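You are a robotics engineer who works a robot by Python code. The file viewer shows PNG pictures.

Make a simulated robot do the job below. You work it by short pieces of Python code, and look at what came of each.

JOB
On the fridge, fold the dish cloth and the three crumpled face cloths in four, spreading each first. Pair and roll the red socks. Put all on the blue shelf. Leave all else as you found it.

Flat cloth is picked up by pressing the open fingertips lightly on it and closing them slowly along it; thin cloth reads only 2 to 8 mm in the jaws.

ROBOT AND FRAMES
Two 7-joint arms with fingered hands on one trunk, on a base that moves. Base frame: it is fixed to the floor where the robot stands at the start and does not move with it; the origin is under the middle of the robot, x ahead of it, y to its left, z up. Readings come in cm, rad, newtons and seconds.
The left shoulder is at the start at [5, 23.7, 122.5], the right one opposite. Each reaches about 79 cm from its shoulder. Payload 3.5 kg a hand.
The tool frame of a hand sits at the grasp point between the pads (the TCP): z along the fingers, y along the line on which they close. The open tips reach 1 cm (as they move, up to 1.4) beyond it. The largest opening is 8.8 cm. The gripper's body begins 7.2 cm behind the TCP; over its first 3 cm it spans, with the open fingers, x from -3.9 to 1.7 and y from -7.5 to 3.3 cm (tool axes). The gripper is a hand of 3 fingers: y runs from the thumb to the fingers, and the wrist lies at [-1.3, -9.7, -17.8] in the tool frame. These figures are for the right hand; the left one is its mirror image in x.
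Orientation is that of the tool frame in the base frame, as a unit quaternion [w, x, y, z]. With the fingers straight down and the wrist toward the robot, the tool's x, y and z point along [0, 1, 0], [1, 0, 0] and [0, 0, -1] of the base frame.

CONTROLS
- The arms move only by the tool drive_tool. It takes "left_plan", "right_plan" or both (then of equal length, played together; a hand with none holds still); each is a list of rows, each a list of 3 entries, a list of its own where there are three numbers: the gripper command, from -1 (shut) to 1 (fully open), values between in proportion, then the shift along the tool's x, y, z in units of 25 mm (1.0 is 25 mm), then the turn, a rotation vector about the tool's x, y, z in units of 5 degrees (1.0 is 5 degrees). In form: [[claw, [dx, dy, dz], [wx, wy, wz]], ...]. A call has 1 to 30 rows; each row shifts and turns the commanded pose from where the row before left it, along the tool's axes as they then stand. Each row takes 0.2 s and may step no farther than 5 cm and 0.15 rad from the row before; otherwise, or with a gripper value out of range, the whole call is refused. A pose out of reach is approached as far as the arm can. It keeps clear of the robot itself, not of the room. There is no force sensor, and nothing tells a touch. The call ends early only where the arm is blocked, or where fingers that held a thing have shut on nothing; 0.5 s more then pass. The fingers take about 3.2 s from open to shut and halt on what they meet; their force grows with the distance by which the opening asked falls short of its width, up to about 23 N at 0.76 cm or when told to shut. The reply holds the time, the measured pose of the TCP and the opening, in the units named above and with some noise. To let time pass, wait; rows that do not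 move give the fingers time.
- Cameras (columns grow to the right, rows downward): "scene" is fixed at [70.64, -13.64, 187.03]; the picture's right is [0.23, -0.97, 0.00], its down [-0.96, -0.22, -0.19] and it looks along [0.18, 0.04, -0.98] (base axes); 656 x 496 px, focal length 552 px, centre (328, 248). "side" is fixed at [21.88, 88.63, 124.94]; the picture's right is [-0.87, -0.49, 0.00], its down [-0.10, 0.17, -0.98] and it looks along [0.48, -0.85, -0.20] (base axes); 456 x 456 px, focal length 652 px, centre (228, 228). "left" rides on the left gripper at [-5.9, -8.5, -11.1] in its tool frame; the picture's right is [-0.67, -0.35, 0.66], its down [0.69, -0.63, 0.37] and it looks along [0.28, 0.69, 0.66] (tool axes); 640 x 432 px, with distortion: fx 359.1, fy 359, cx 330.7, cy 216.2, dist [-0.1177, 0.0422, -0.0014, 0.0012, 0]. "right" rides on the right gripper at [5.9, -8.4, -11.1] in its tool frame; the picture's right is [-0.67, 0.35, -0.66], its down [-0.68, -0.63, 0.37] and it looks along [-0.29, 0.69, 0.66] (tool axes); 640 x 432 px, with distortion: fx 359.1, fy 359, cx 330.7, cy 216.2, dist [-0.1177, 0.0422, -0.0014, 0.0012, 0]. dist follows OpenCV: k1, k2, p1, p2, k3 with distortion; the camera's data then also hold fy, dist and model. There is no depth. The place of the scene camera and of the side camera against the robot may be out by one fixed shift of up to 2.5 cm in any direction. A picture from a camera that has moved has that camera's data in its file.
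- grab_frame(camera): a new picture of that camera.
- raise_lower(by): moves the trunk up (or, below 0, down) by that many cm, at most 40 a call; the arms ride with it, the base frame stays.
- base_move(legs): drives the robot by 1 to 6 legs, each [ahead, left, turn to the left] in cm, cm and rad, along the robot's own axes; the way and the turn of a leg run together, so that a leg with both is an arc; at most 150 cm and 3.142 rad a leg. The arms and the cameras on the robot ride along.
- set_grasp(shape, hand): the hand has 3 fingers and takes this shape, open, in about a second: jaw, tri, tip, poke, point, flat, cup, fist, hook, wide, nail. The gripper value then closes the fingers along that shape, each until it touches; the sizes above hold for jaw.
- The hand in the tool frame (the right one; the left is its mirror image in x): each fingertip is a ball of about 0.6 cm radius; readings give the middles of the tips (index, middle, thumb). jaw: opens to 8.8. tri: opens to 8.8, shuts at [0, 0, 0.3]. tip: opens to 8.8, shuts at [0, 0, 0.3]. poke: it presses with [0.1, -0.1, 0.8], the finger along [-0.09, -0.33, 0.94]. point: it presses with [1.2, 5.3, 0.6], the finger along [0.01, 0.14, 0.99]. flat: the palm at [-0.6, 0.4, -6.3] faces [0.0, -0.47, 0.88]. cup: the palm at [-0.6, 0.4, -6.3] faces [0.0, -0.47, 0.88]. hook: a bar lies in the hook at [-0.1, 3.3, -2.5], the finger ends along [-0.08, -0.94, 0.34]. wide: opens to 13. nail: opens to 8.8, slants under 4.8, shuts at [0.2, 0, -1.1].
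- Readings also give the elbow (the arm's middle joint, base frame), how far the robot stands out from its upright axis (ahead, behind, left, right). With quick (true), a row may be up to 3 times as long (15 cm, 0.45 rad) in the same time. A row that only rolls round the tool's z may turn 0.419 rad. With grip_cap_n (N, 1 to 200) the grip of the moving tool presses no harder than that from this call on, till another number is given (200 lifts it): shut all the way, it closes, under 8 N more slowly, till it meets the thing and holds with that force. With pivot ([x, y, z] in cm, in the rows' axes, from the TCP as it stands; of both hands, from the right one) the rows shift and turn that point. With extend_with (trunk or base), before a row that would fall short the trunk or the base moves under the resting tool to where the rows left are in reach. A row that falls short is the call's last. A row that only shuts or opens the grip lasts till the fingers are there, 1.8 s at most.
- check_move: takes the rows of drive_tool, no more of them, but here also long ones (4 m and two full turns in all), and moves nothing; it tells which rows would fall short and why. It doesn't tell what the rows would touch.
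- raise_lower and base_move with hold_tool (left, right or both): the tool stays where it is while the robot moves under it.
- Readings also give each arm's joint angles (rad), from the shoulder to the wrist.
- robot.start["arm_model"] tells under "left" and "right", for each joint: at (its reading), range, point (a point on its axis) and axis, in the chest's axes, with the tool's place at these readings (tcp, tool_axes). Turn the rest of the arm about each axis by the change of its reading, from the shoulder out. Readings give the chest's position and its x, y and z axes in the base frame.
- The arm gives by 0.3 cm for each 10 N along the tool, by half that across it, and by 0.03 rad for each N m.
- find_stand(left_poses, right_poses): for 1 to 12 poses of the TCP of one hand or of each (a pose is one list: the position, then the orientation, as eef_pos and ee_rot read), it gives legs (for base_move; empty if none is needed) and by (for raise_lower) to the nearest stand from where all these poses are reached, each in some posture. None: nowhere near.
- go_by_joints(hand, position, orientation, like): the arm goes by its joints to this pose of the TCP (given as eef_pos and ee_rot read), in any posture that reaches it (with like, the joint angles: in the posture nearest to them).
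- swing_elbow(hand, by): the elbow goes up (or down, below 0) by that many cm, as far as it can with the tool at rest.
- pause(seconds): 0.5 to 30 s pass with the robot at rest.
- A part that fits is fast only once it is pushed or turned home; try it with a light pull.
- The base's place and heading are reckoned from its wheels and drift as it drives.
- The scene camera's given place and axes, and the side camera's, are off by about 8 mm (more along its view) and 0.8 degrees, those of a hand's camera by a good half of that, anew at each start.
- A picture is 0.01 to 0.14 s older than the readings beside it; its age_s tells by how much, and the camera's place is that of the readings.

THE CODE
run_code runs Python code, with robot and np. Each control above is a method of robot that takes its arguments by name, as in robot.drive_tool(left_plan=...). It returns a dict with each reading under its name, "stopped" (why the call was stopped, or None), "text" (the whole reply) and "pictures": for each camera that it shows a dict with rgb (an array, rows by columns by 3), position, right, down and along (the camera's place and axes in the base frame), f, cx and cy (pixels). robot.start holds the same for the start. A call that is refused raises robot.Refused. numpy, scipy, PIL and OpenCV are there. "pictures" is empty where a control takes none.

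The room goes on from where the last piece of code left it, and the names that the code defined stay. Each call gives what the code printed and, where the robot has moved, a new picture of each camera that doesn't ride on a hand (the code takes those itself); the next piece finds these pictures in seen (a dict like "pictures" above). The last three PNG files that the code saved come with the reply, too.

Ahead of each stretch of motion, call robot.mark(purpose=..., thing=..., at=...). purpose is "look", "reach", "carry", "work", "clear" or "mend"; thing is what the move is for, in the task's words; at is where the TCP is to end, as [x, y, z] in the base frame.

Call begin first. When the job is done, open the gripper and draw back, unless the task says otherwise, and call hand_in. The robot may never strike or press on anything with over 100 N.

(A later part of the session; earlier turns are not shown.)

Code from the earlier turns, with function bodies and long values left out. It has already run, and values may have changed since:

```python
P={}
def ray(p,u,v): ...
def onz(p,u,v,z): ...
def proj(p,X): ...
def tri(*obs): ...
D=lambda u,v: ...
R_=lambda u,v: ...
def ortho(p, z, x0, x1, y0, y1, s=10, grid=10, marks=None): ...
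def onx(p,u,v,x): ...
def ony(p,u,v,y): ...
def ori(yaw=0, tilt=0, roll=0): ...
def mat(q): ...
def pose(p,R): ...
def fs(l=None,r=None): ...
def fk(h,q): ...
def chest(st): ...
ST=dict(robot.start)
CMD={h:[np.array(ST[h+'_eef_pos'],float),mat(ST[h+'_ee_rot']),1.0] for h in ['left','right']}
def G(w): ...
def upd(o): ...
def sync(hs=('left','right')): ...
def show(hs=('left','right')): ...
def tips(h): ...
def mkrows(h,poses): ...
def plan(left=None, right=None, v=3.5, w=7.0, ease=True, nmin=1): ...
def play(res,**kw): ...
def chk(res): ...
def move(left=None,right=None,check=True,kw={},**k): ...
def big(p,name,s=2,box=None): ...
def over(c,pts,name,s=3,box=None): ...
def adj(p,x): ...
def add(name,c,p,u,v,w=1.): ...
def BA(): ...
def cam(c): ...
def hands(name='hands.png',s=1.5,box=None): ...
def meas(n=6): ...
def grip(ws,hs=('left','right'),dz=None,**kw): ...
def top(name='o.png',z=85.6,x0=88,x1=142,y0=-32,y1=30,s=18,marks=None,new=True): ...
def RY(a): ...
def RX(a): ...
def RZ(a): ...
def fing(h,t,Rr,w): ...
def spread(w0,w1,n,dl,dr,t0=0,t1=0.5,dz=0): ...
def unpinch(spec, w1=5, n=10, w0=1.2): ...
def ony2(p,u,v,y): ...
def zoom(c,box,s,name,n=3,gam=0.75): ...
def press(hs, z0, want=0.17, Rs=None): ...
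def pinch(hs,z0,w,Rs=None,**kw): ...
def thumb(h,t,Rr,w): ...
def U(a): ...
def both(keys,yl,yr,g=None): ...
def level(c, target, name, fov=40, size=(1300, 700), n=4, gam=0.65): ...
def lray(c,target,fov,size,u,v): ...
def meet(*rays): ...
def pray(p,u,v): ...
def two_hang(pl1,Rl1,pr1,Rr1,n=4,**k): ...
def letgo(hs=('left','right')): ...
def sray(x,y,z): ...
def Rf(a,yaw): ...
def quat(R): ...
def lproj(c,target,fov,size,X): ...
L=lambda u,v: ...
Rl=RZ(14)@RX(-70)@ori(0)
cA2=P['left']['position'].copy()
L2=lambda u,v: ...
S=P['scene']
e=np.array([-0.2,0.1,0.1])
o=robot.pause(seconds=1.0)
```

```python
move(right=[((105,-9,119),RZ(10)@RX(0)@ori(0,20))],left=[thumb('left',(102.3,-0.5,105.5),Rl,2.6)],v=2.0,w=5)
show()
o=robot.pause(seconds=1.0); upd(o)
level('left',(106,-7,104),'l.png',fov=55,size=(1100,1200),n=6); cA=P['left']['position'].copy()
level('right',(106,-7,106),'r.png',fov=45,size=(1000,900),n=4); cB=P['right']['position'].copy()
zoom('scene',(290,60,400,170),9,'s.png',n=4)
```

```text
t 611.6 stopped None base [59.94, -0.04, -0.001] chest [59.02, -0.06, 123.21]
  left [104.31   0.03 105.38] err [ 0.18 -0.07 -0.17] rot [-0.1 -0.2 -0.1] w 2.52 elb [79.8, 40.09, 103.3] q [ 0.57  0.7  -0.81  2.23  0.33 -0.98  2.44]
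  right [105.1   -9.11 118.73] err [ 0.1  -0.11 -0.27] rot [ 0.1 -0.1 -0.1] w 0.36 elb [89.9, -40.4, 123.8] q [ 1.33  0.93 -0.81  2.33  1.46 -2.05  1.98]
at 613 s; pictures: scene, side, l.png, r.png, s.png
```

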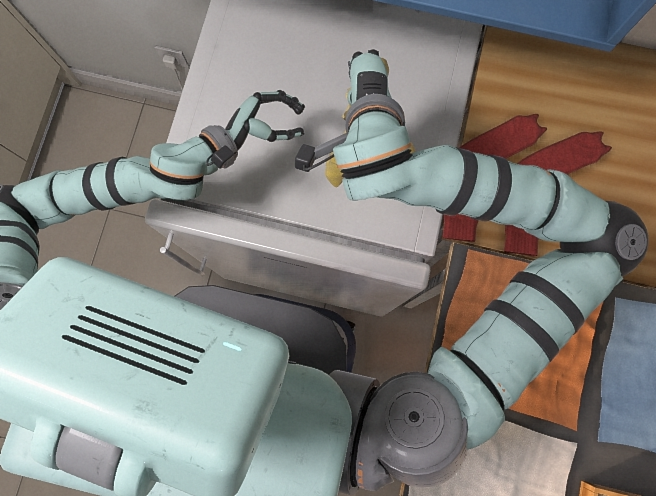

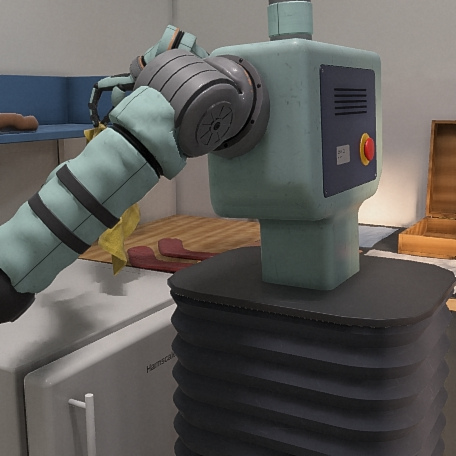

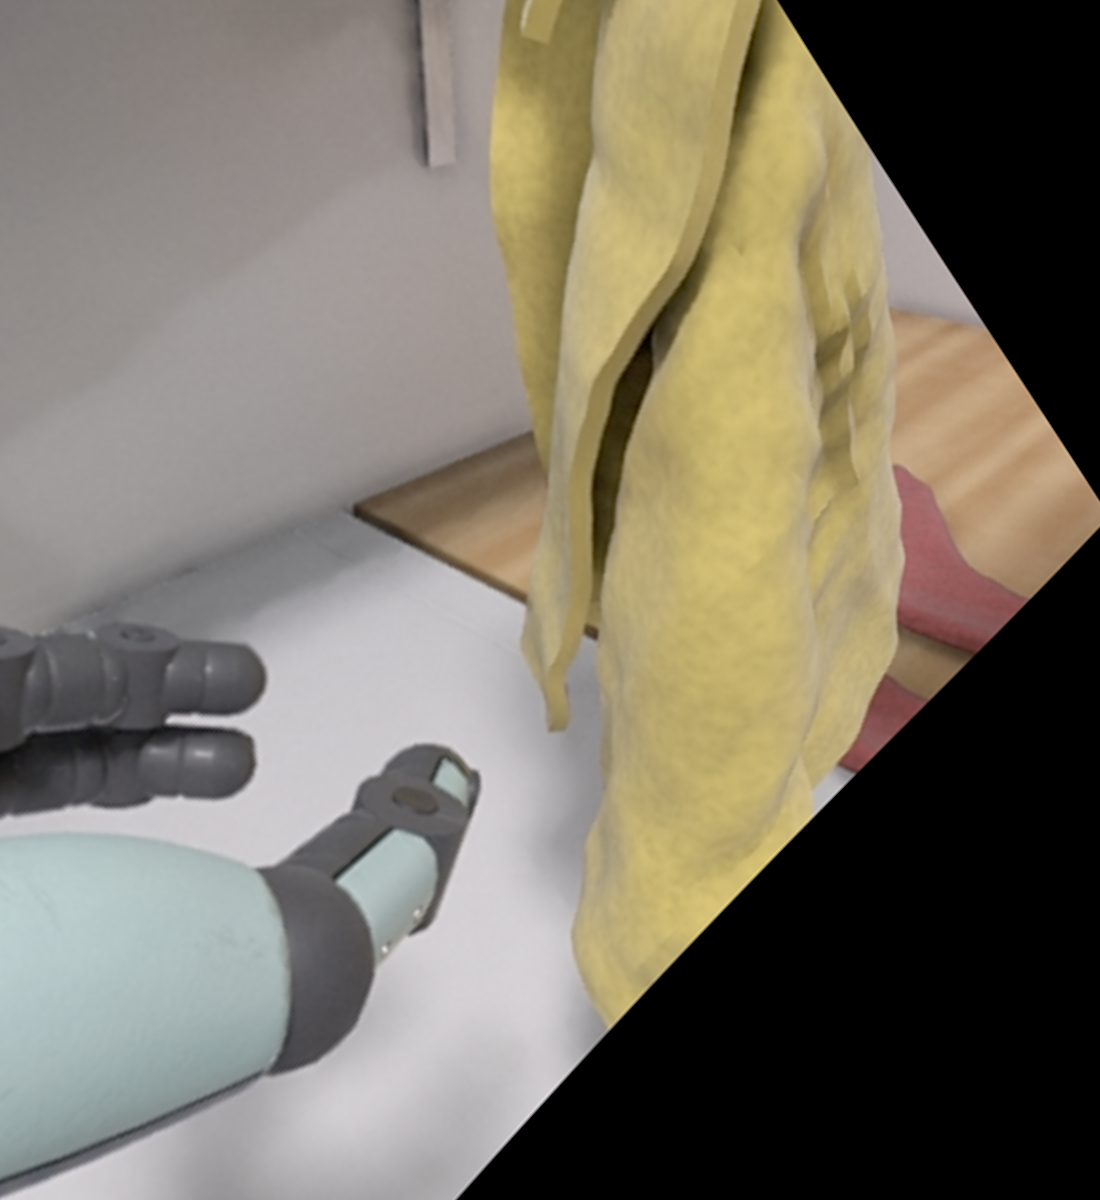

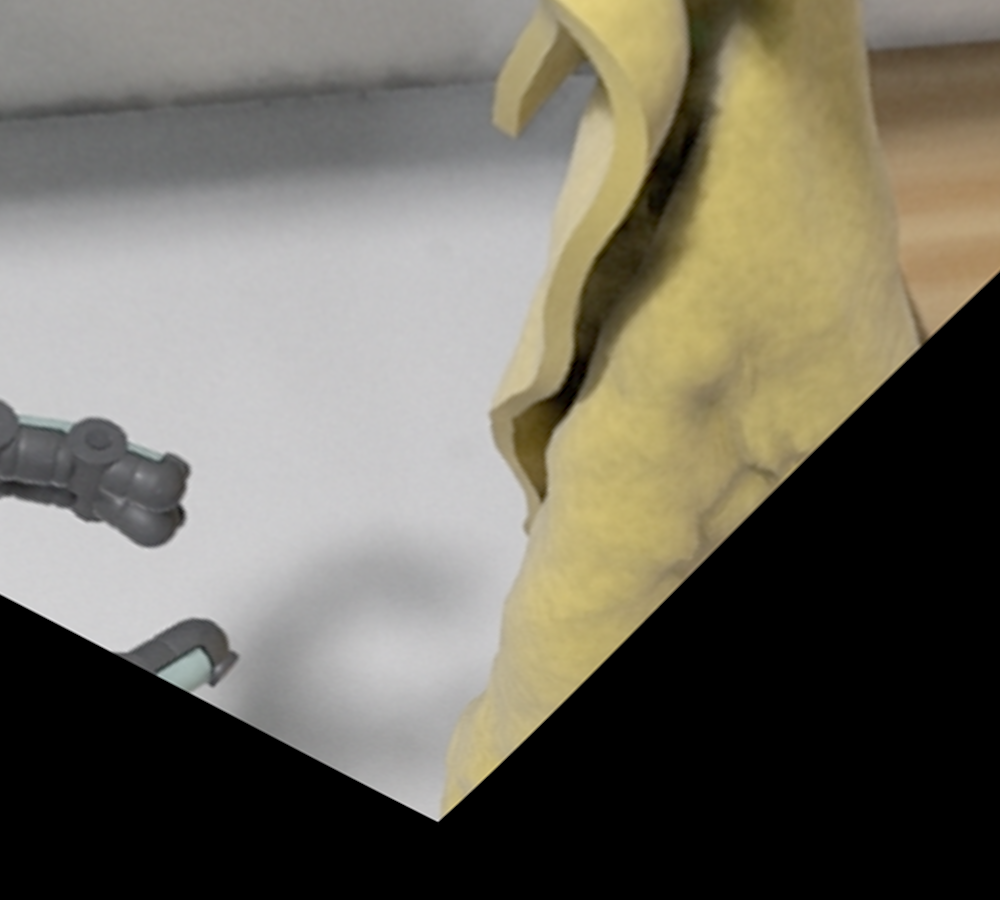

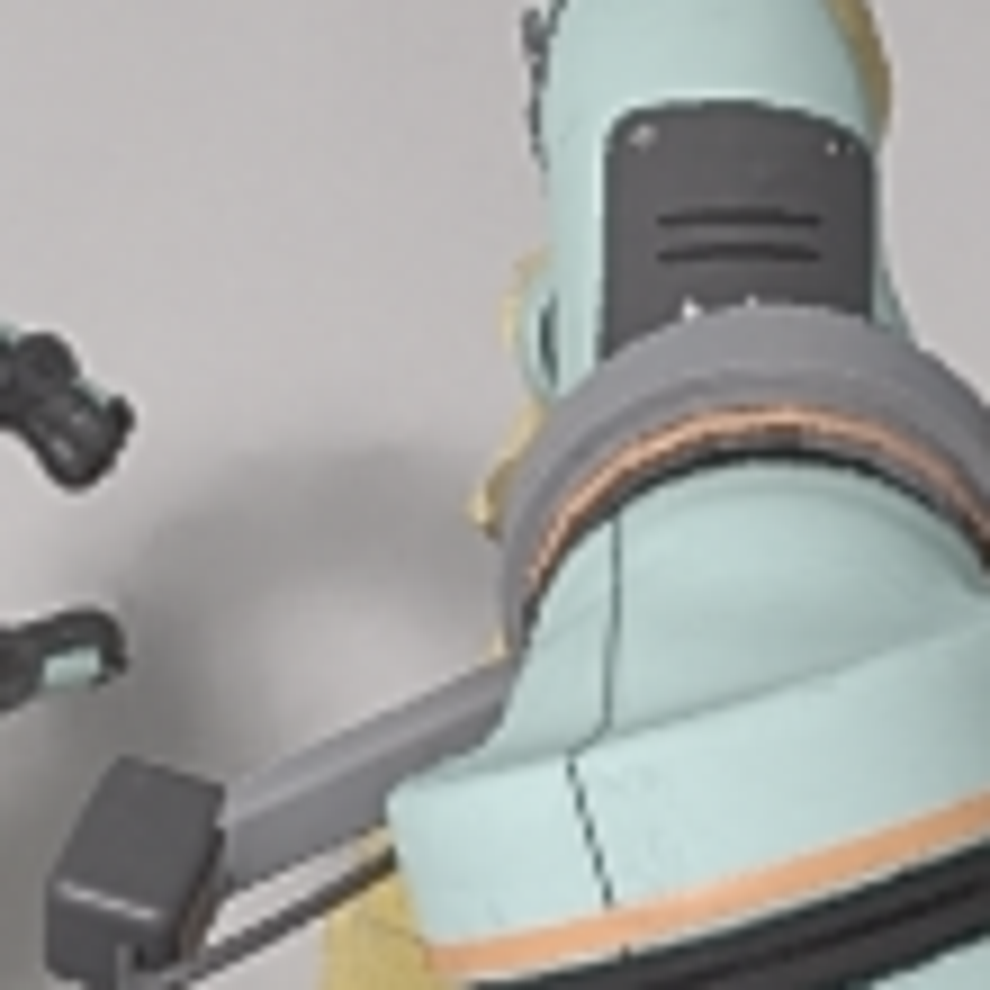

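```python
robot.mark(purpose='work',thing='yellow face cloth, spreading',at=[111,-5,109.5])
Rr=RX(25)@ori(0,14)
move(right=[((103.5,-11.5,116),RZ(5)@RX(12)@ori(0,18)),((105.5,-9.8,113),RX(20)@ori(0,16)),((108.5,-7.5,110.7),Rr),((111.5,-5.2,109.7),Rr)],
     left=[thumb('left',(102.8,1.5,102),Rl,2.6),thumb('left',(103.5,3,99),Rl,2.6),thumb('left',(104.3,4,96.5),RZ(14)@RX(-65)@ori(0),2.6),thumb('left',(105,4.5,94.5),RZ(14)@RX(-62)@ori(0),2.6)],v=1.5,w=4)
show()
level('left',(109,-4,93),'l.png',fov=60,size=(1100,1100),n=6); cA=P['left']['position'].copy()
zoom('scene',(260,50,400,200),7,'s.png',n=4)
```

```text
t 615.9 stopped None base [59.94, -0.04, -0.001] chest [59.02, -0.05, 123.19]
  left [107.     4.95  94.47] err [ 0.17 -0.14 -0.1 ] rot [-0.2 -0.4  0.1] w 2.52 elb [77.3, 42.2, 103.3] q [ 0.49  0.78 -0.89  1.98  0.19 -0.67  2.31]
  right [111.57  -5.44 109.43] err [ 0.07 -0.24 -0.27] rot [-0.3 -0.1 -0.4] w 0.36 elb [88.8, -38.6, 113.6] q [ 1.02  0.76 -0.79  2.07  1.01 -1.63  1.99]
at 617 s; pictures: scene, side, l.png, s.png
```

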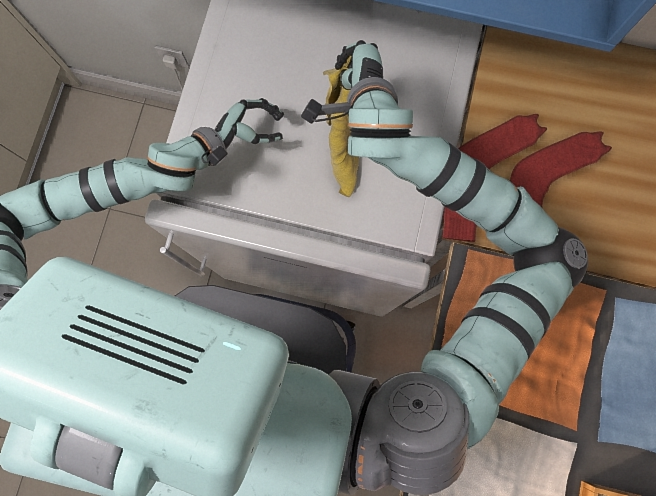

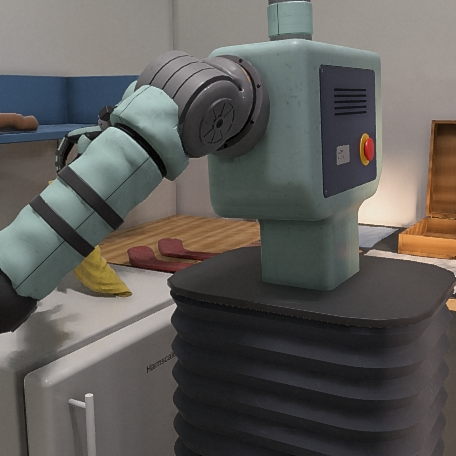

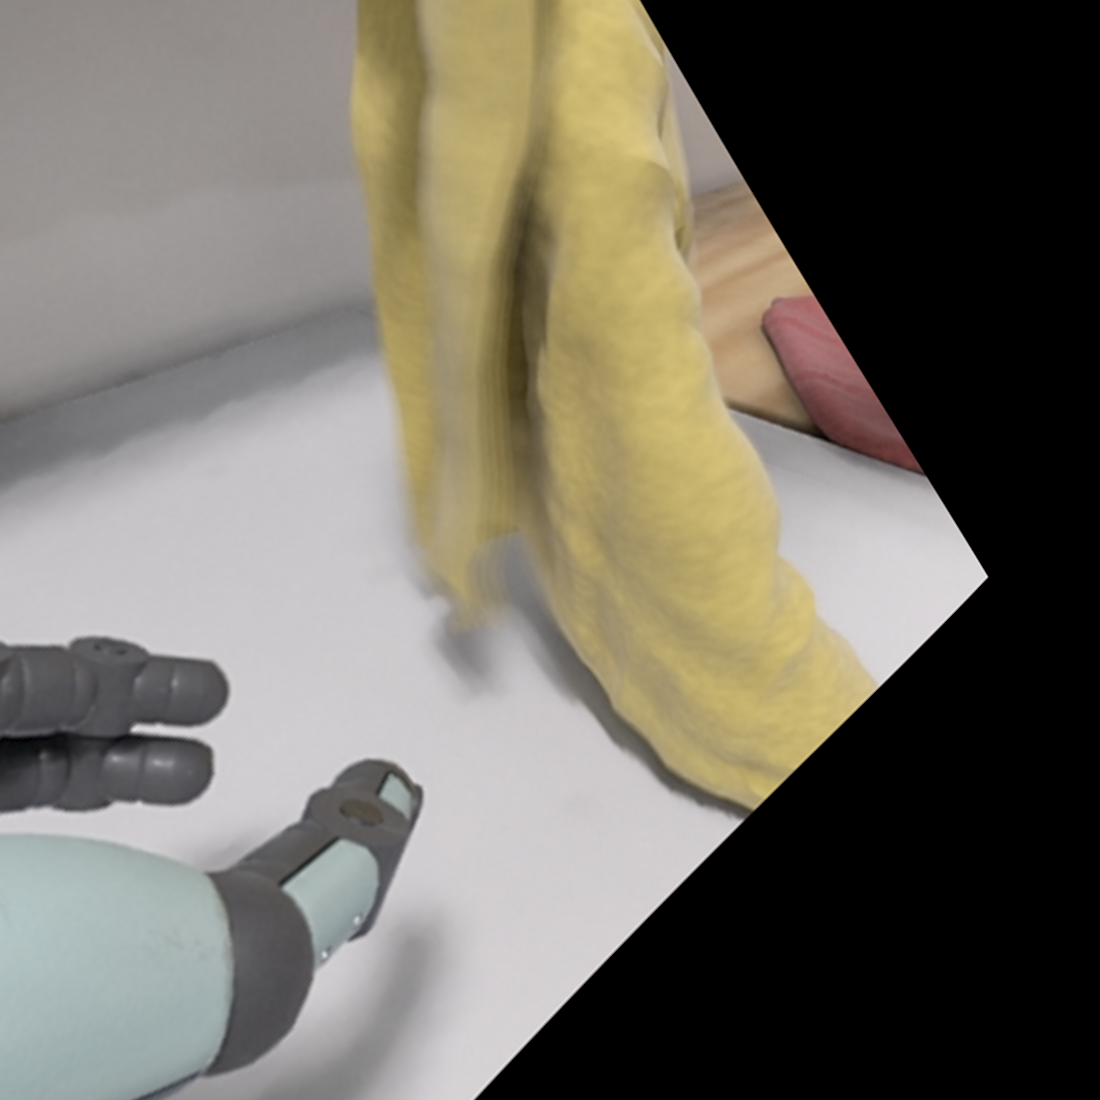

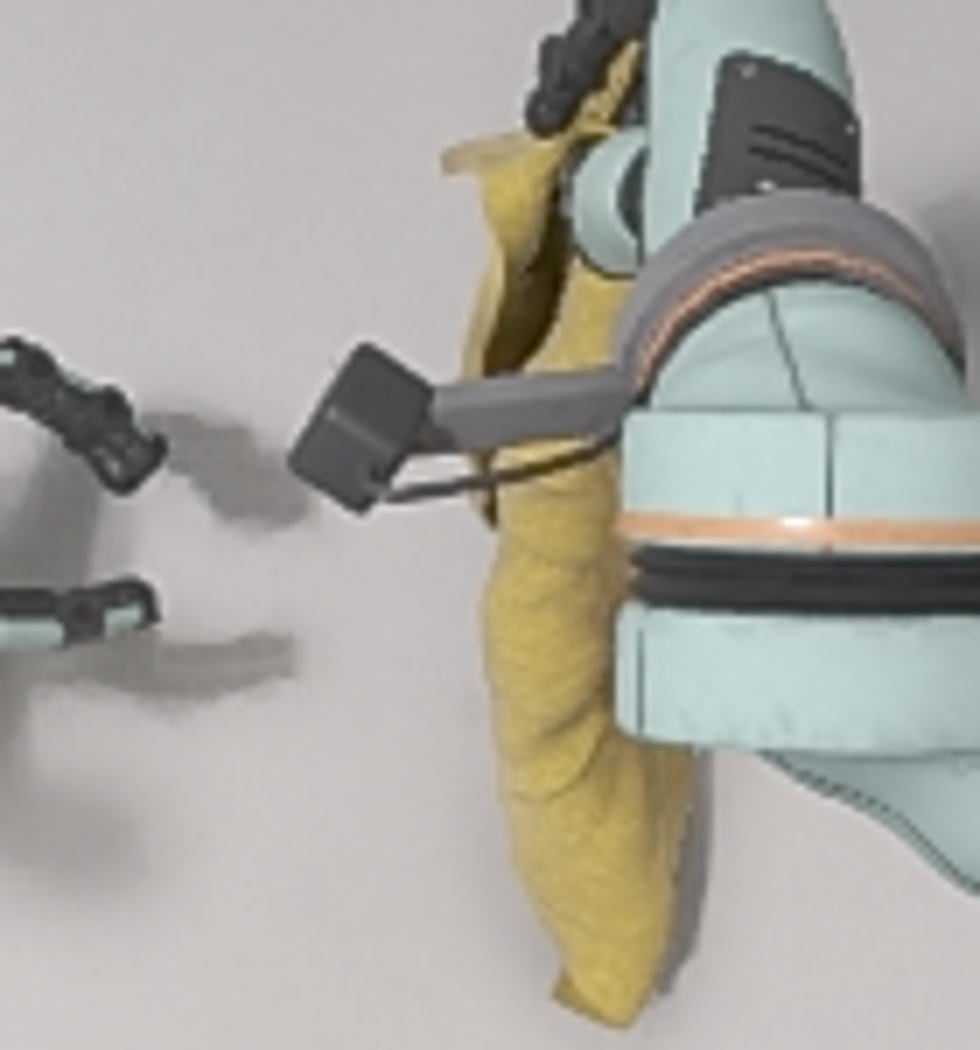

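```python
o=robot.pause(seconds=1.0); upd(o)
level('left',(110,-4,91.5),'l.png',fov=45,size=(1100,1100),n=3); cA=P['left']['position'].copy(); print(cA)
zoom('scene',(300,80,380,170),11,'s.png',n=4)
level('right',(110,-4,94),'r.png',fov=45,size=(1000,900),n=4); cB=P['right']['position'].copy()
```

```text
[ 96.99   9.86 105.05]
at 621 s; pictures: scene, side, l.png, s.png, r.png
```

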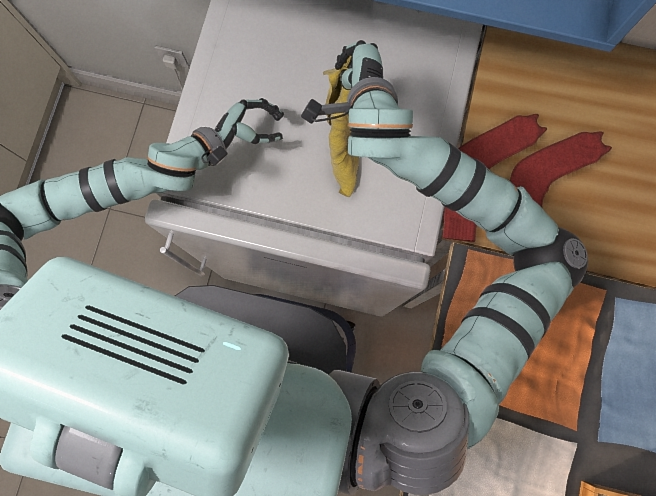

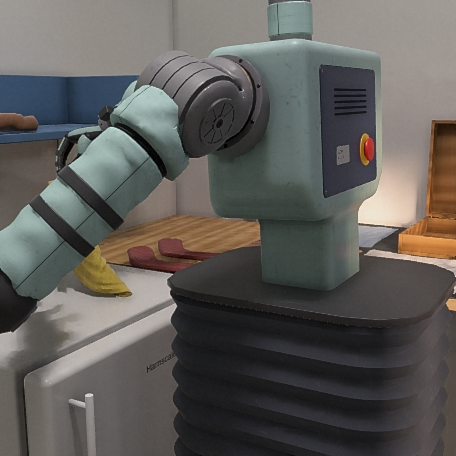

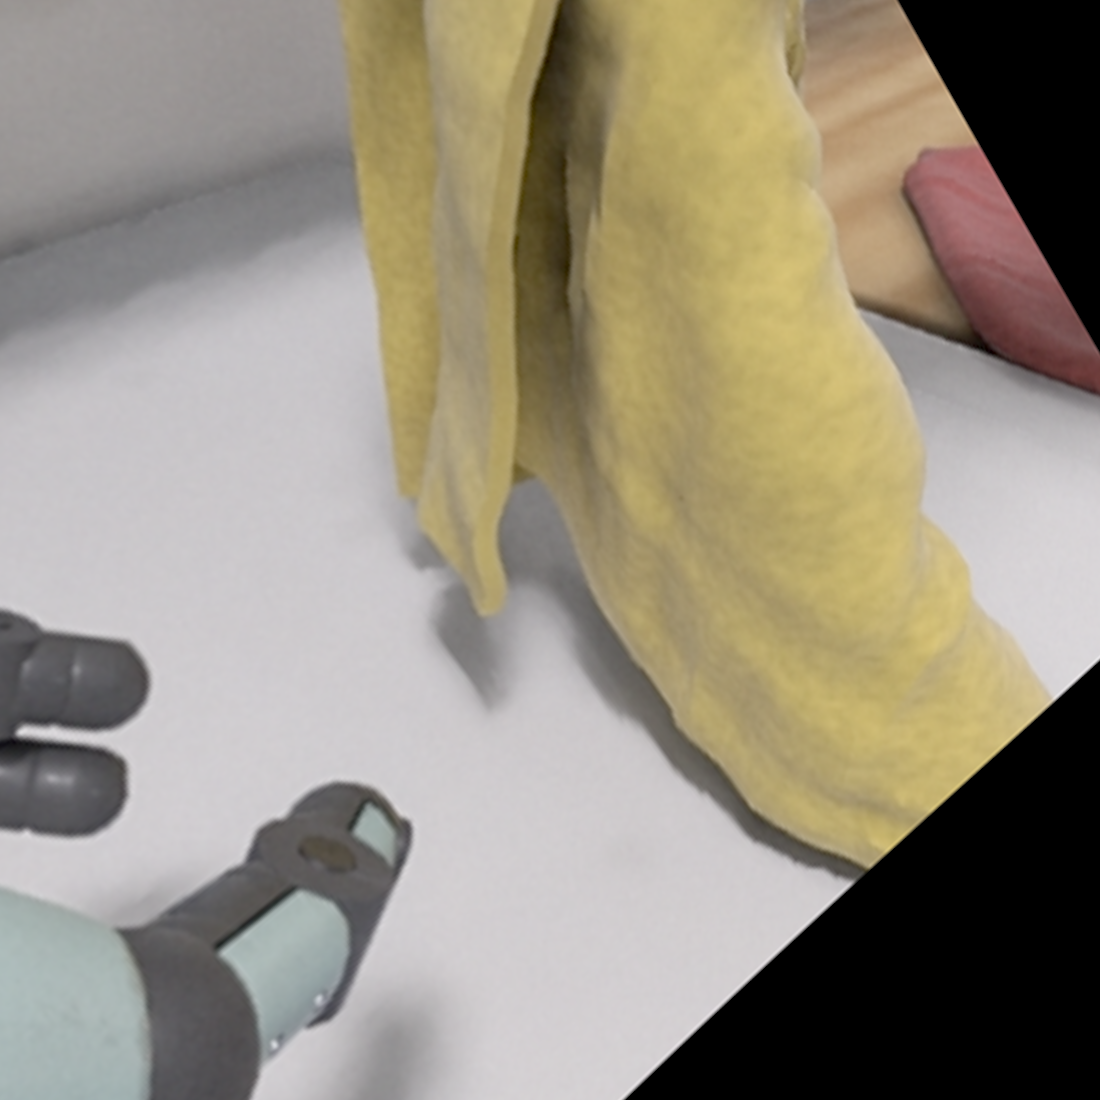

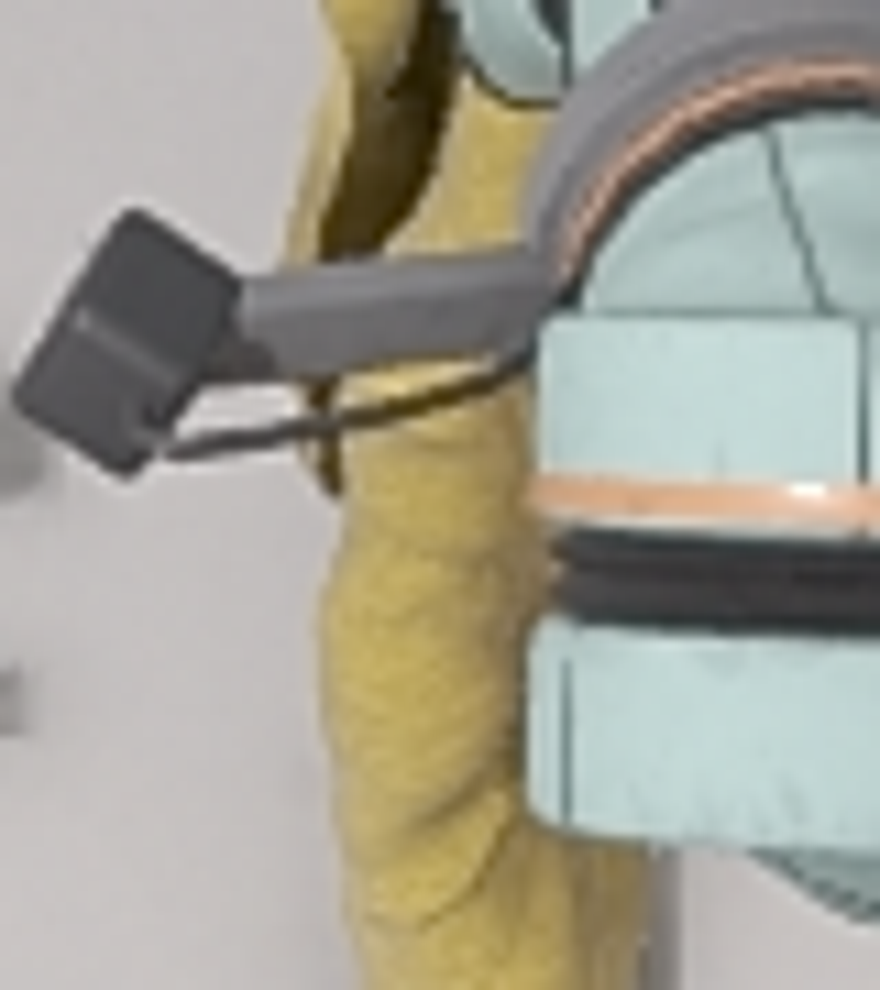

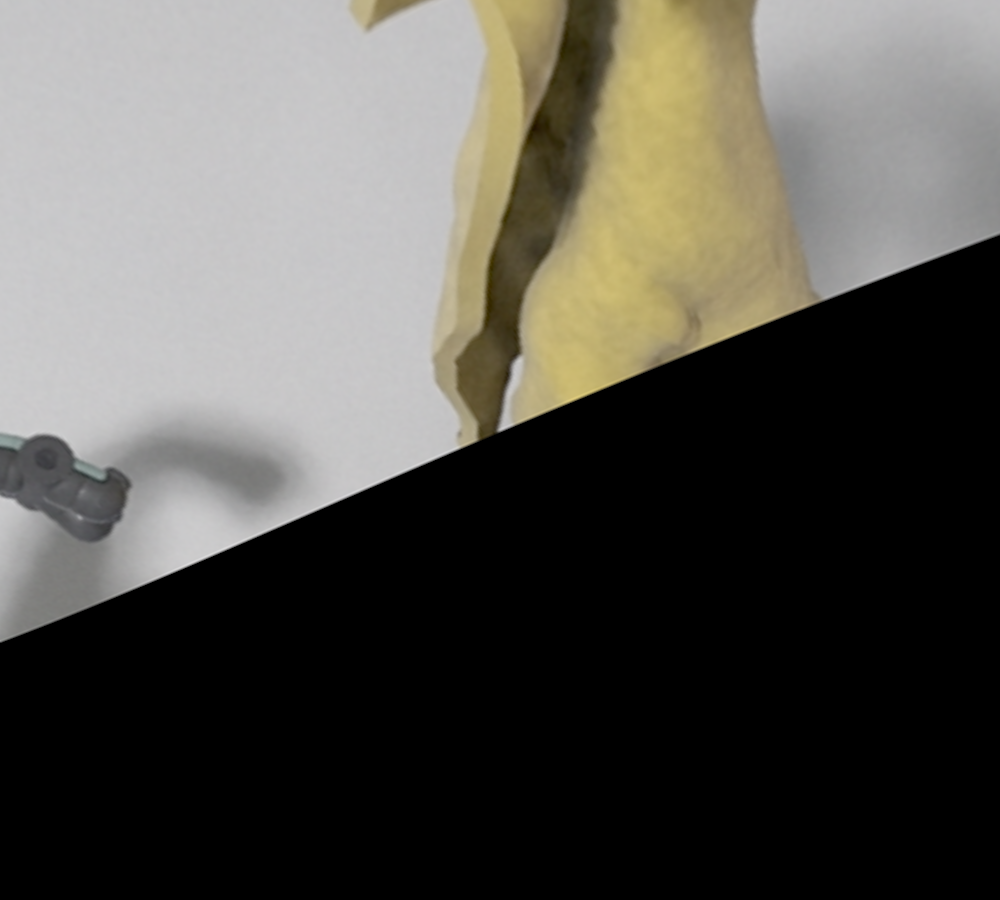

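```python
S=P['scene']
L=lambda u,v: lray(cA,(110,-4,91.5),45,(1100,1100),u,v)
print('corner',meet(L(490,612),pray(S,300+333/11-0.5,80+497/11-0.5)))
for nm,(u,v) in {'corner':(490,612),'h1':(495,500),'h2':(503,380),'h3':(502,240),'bot':(420,520),'other':(402,495),'pleat':(562,510),'pleat2':(578,350)}.items():
    c,d=L(u,v)
    print(nm,[((c+d*t).round(1).tolist(),((proj(S,c+d*t)[0]+0.5-[300,80])*11).round(0).tolist(),lproj(cB,(110,-4,94),45,(1000,900),c+d*t).round().tolist()) for t in (22,23.5,25,26.5,28)])
```

```text
corner (array([111.11,  -3.47,  89.86]), [0.06, 0.06])
corner [([109.5, -2.1, 91.5], [228.0, 530.0], [423.0, 507.0]), ([110.4, -2.9, 90.5], [289.0, 515.0], [456.0, 485.0]), ([111.3, -3.7, 89.6], [348.0, 501.0], [486.0, 464.0]), ([112.1, -4.5, 88.7], [406.0, 487.0], [514.0, 445.0]), ([113.0, -5.3, 87.8], [463.0, 473.0], [540.0, 427.0])]
h1 [([110.2, -2.9, 93.0], [287.0, 465.0], [454.0, 459.0]), ([111.1, -3.8, 92.2], [351.0, 446.0], [489.0, 434.0]), ([112.0, -4.6, 91.3], [415.0, 427.0], [521.0, 411.0]), ([112.9, -5.5, 90.5], [478.0, 409.0], [551.0, 390.0]), ([113.8, -6.4, 89.7], [539.0, 392.0], [580.0, 370.0])]
h2 [([110.8, -3.7, 94.7], [345.0, 397.0], [487.0, 407.0]), ([111.8, -4.7, 94.0], [414.0, 374.0], [524.0, 379.0]), ([112.7, -5.6, 93.2], [483.0, 351.0], [560.0, 354.0]), ([113.6, -6.5, 92.5], [550.0, 329.0], [592.0, 330.0]), ([114.6, -7.4, 91.8], [616.0, 307.0], [623.0, 308.0])]
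h3 [([111.5, -4.4, 96.7], [397.0, 313.0], [517.0, 340.0]), ([112.5, -5.4, 96.1], [471.0, 284.0], [558.0, 309.0]), ([113.4, -6.4, 95.6], [544.0, 256.0], [597.0, 280.0]), ([114.4, -7.4, 95.0], [617.0, 228.0], [633.0, 252.0]), ([115.4, -8.3, 94.4], [688.0, 200.0], [666.0, 227.0])]
bot [([110.9, -1.9, 92.7], [235.0, 416.0], [410.0, 436.0]), ([111.9, -2.7, 91.9], [296.0, 395.0], [444.0, 411.0]), ([112.9, -3.5, 91.1], [357.0, 374.0], [474.0, 388.0]), ([113.8, -4.3, 90.2], [416.0, 353.0], [503.0, 367.0]), ([114.8, -5.1, 89.4], [475.0, 333.0], [530.0, 347.0])]
other [([111.3, -1.8, 93.1], [236.0, 387.0], [407.0, 417.0]), ([112.3, -2.6, 92.3], [298.0, 363.0], [440.0, 391.0]), ([113.3, -3.4, 91.5], [359.0, 340.0], [471.0, 368.0]), ([114.2, -4.2, 90.7], [418.0, 318.0], [500.0, 346.0]), ([115.2, -5.0, 89.8], [477.0, 296.0], [527.0, 325.0])]
pleat [([109.4, -3.6, 92.8], [317.0, 526.0], [485.0, 493.0]), ([110.2, -4.5, 92.0], [384.0, 511.0], [521.0, 470.0]), ([111.1, -5.4, 91.2], [449.0, 496.0], [555.0, 448.0]), ([111.9, -6.4, 90.3], [514.0, 481.0], [586.0, 427.0]), ([112.7, -7.3, 89.5], [577.0, 467.0], [615.0, 408.0])]
pleat2 [([110.1, -4.8, 95.1], [397.0, 442.0], [534.0, 428.0]), ([111.0, -5.7, 94.4], [470.0, 421.0], [574.0, 400.0]), ([111.9, -6.7, 93.7], [542.0, 401.0], [611.0, 375.0]), ([112.8, -7.7, 93.1], [612.0, 381.0], [646.0, 351.0]), ([113.6, -8.7, 92.4], [682.0, 361.0], [679.0, 329.0])]
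at 621 s; pictures: none, as the robot has not moved
```

```python
robot.mark(purpose='reach',thing='yellow face cloth, second corner',at=[112.3,-4,91.5])
Rl=RZ(45)@RX(-64)@ori(0)
print(chk(plan([thumb('left',(108.2,-2.2,91.6),Rl,2.2),thumb('left',(111.8,-4.9,91.5),Rl,2.2)])))
move(left=[thumb('left',(106.3,0.5,92.5),RZ(36)@RX(-63)@ori(0),2.2),thumb('left',(108.3,-2.2,91.7),Rl,2.2)],v=1.8,w=5)
show(['left']); print(tips('left'))
level('left',(111,-4,91.5),'l.png',fov=50,size=(1100,1100),n=4); cA2=P['left']['position'].copy(); print(cA2)
zoom('scene',(280,80,380,170),10,'s.png',n=4)
level('right',(110,-4,94),'r.png',fov=45,size=(1000,900),n=4)
```

```text
True
t 622.8 stopped None base [59.94, -0.04, -0.001] chest [59.01, -0.11, 123.23]
  left [109.59  -1.08  91.68] err [ 0.17 -0.19 -0.09] rot [-0.1 -0.2 -0.1] w 2.16 elb [72.7, 25.8, 94.4] q [ 0.31  0.15 -0.77  1.75 -0.35 -1.17  2.62]
[[111.25  -0.33  91.95]
 [110.63   0.08  90.77]
 [108.48  -2.36  91.51]]
[ 98.23  -1.74 102.06]
at 623 s; pictures: scene, side, l.png, s.png, r.png
```

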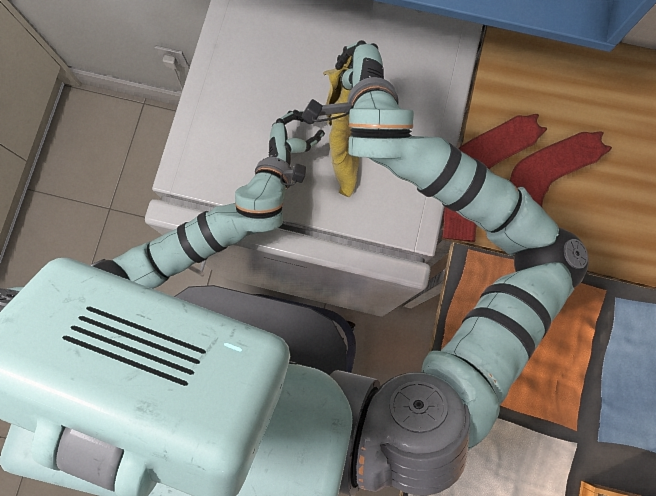

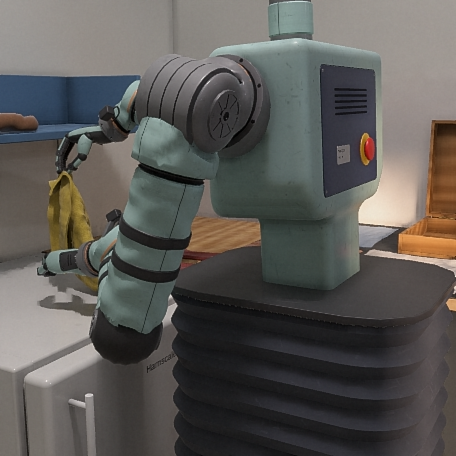

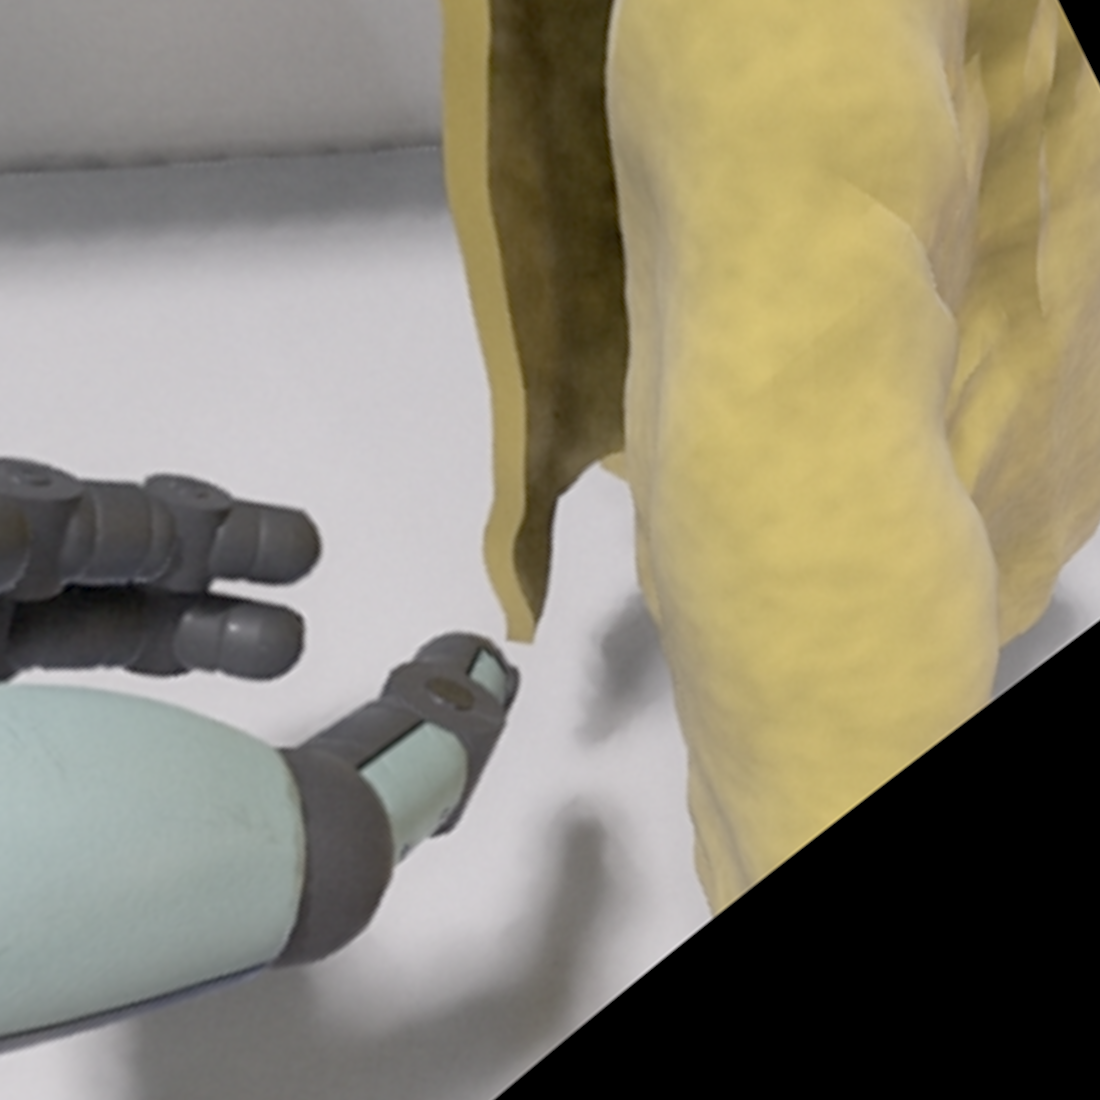

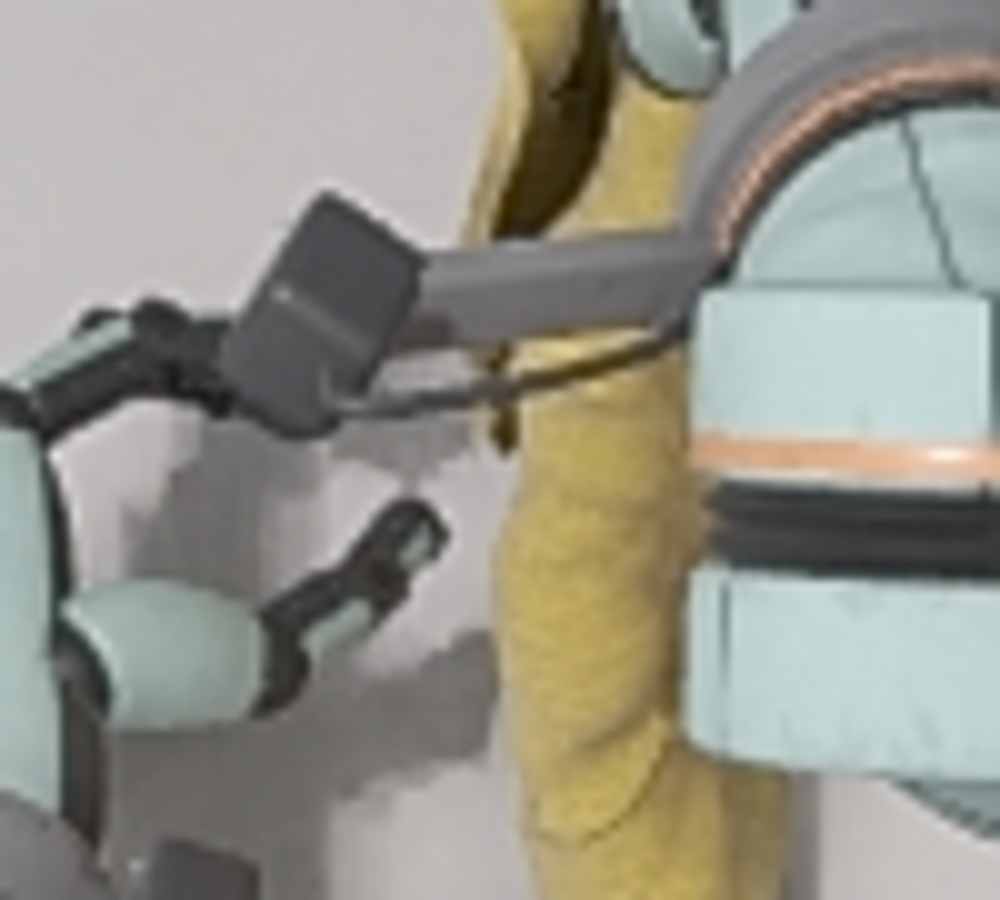

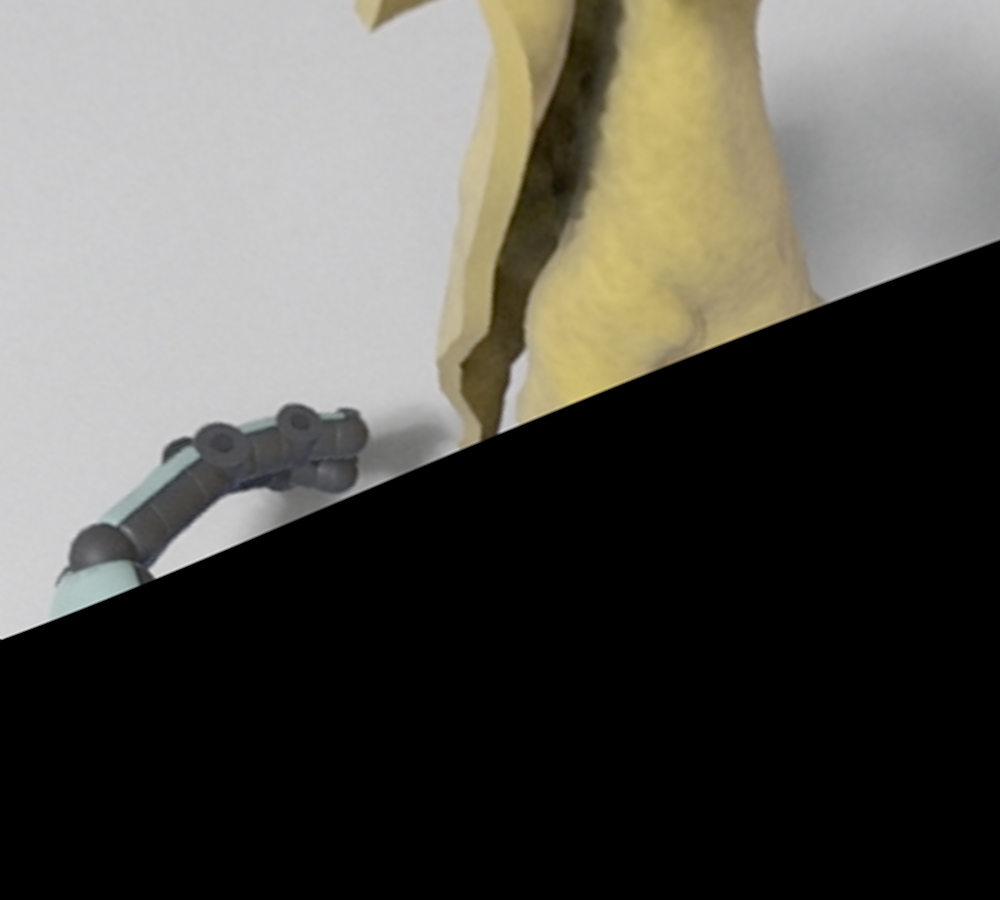

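```python
L2=lambda u,v: lray(cA2,(111,-4,91.5),50,(1100,1100),u,v)
C,r=meet(L(490,613),L2(520,641)); print(C,r, meet(L(420,520),L2(560,495)))
e=np.array([-0.17,0.17,0.1])+(C-np.array([111.1,-3.47,89.86]))
move(left=[thumb('left',e+(109.6,-3.6,91.5),Rl,2.2),thumb('left',e+(110.7,-4.35,91.5),Rl,2.2),thumb('left',e+(112.2,-4.9,91.5),Rl,2.2)],v=0.9)
show(['left']); print(tips('left'))
level('left',(112,-4,91.5),'l.png',fov=45,size=(1100,900),n=3)
level('right',(110,-4,94),'r.png',fov=45,size=(1000,900),n=3)
```

```text
[111.11  -3.56  89.73] [0.02, 0.02] (array([114.43,  -4.78,  89.78]), [0.08, 0.08])
t 624.6 stopped None base [59.94, -0.04, -0.001] chest [59.04, -0.13, 123.24]
  left [113.43  -3.73  91.46] err [ 0.27 -0.22 -0.07] rot [-0.1 -0.2 -0.1] w 2.16 elb [76.2, 23.1, 95.7] q [ 0.44  0.07 -0.75  1.56 -0.36 -1.13  2.65]
[[115.09  -2.98  91.73]
 [114.47  -2.57  90.55]
 [112.32  -5.01  91.29]]
at 625 s; pictures: scene, side, l.png, r.png
```

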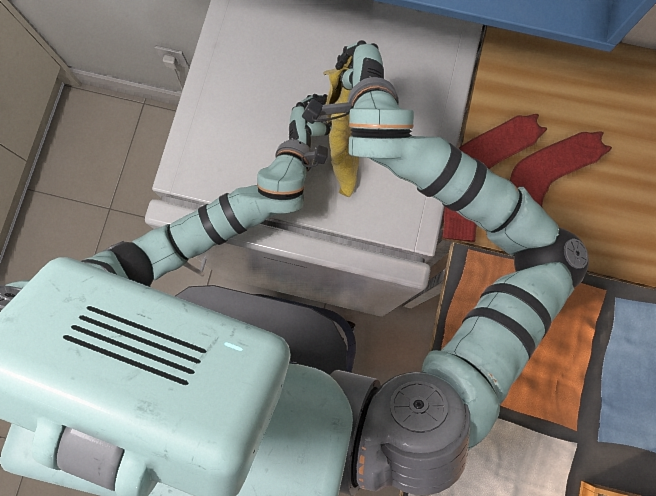

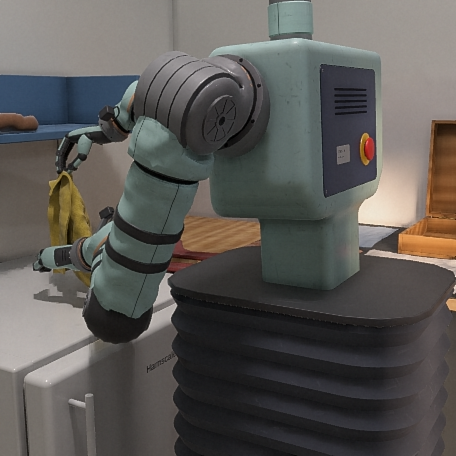

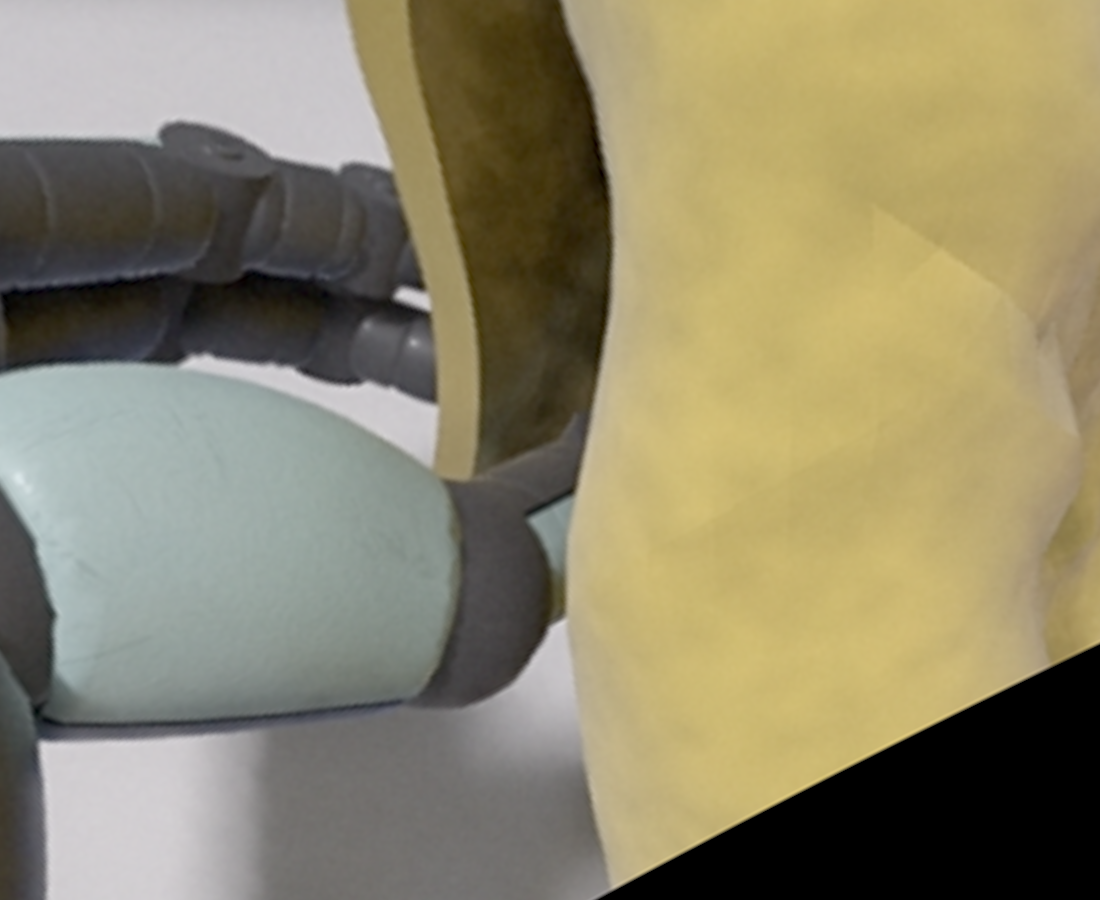

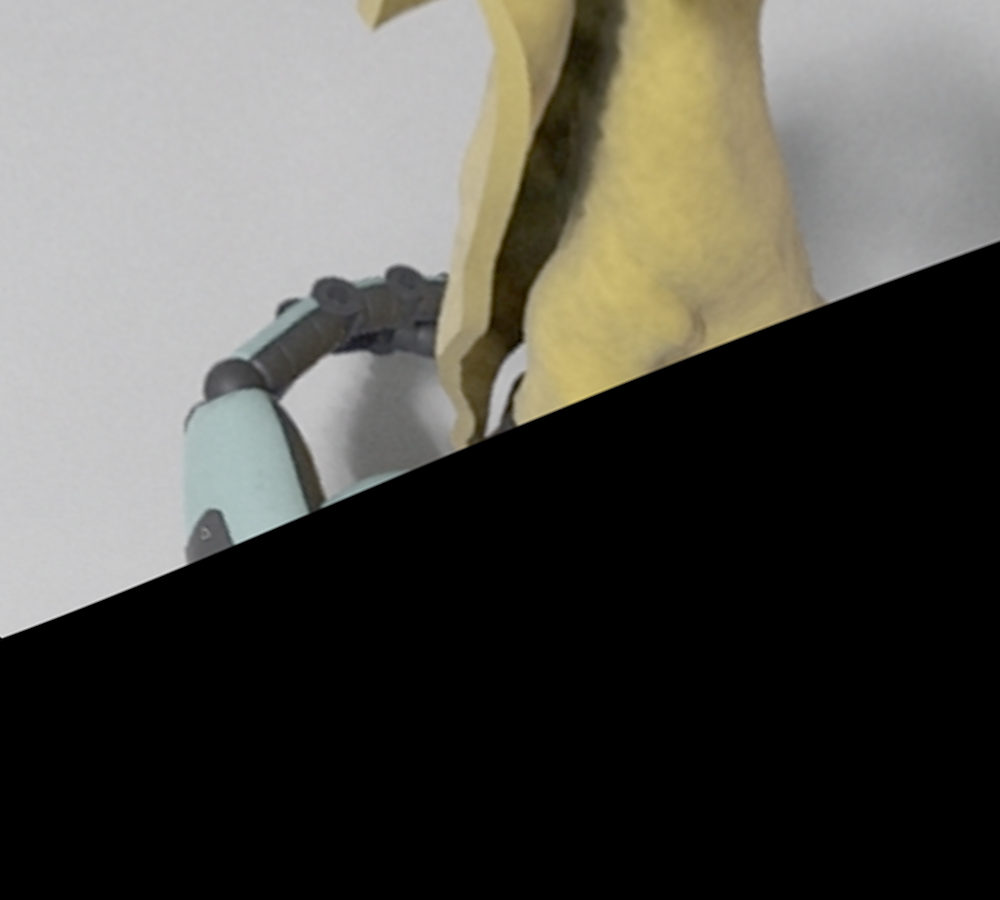

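```python
p,Rr,g=CMD['left']; y=Rr[:,1]
play({'left':[(p-y*0.3,Rr,G(1.6)),(p-y*0.6,Rr,G(1.25)),(p-y*0.7+[0,0,0.1],Rr,-1),(p-y*0.7+[0,0,0.1],Rr,-1)]})
show(['left']); print(ST['left_fingertips'])
print('dist',np.linalg.norm(np.array(ST['left_eef_pos'])-ST['right_eef_pos']))
level('left',(112,-4,91.5),'l.png',fov=45,size=(1100,900),n=3)
```

```text
t 625.9 stopped None base [59.94, -0.04, -0.001] chest [59.04, -0.13, 123.24]
  left [112.89  -4.2   91.56] err [ 0.23 -0.2  -0.07] rot [-0.1 -0.2 -0.1] w 0.28 elb [75.8, 22.7, 95.6] q [ 0.43  0.06 -0.76  1.57 -0.37 -1.14  2.65]
[[-0.53, 0.55, 0.39], [0.95, 0.59, 0.31], [-0.01, -1.02, 0.18]]
dist 17.946615279767933
at 626 s; pictures: scene, side, l.png
```

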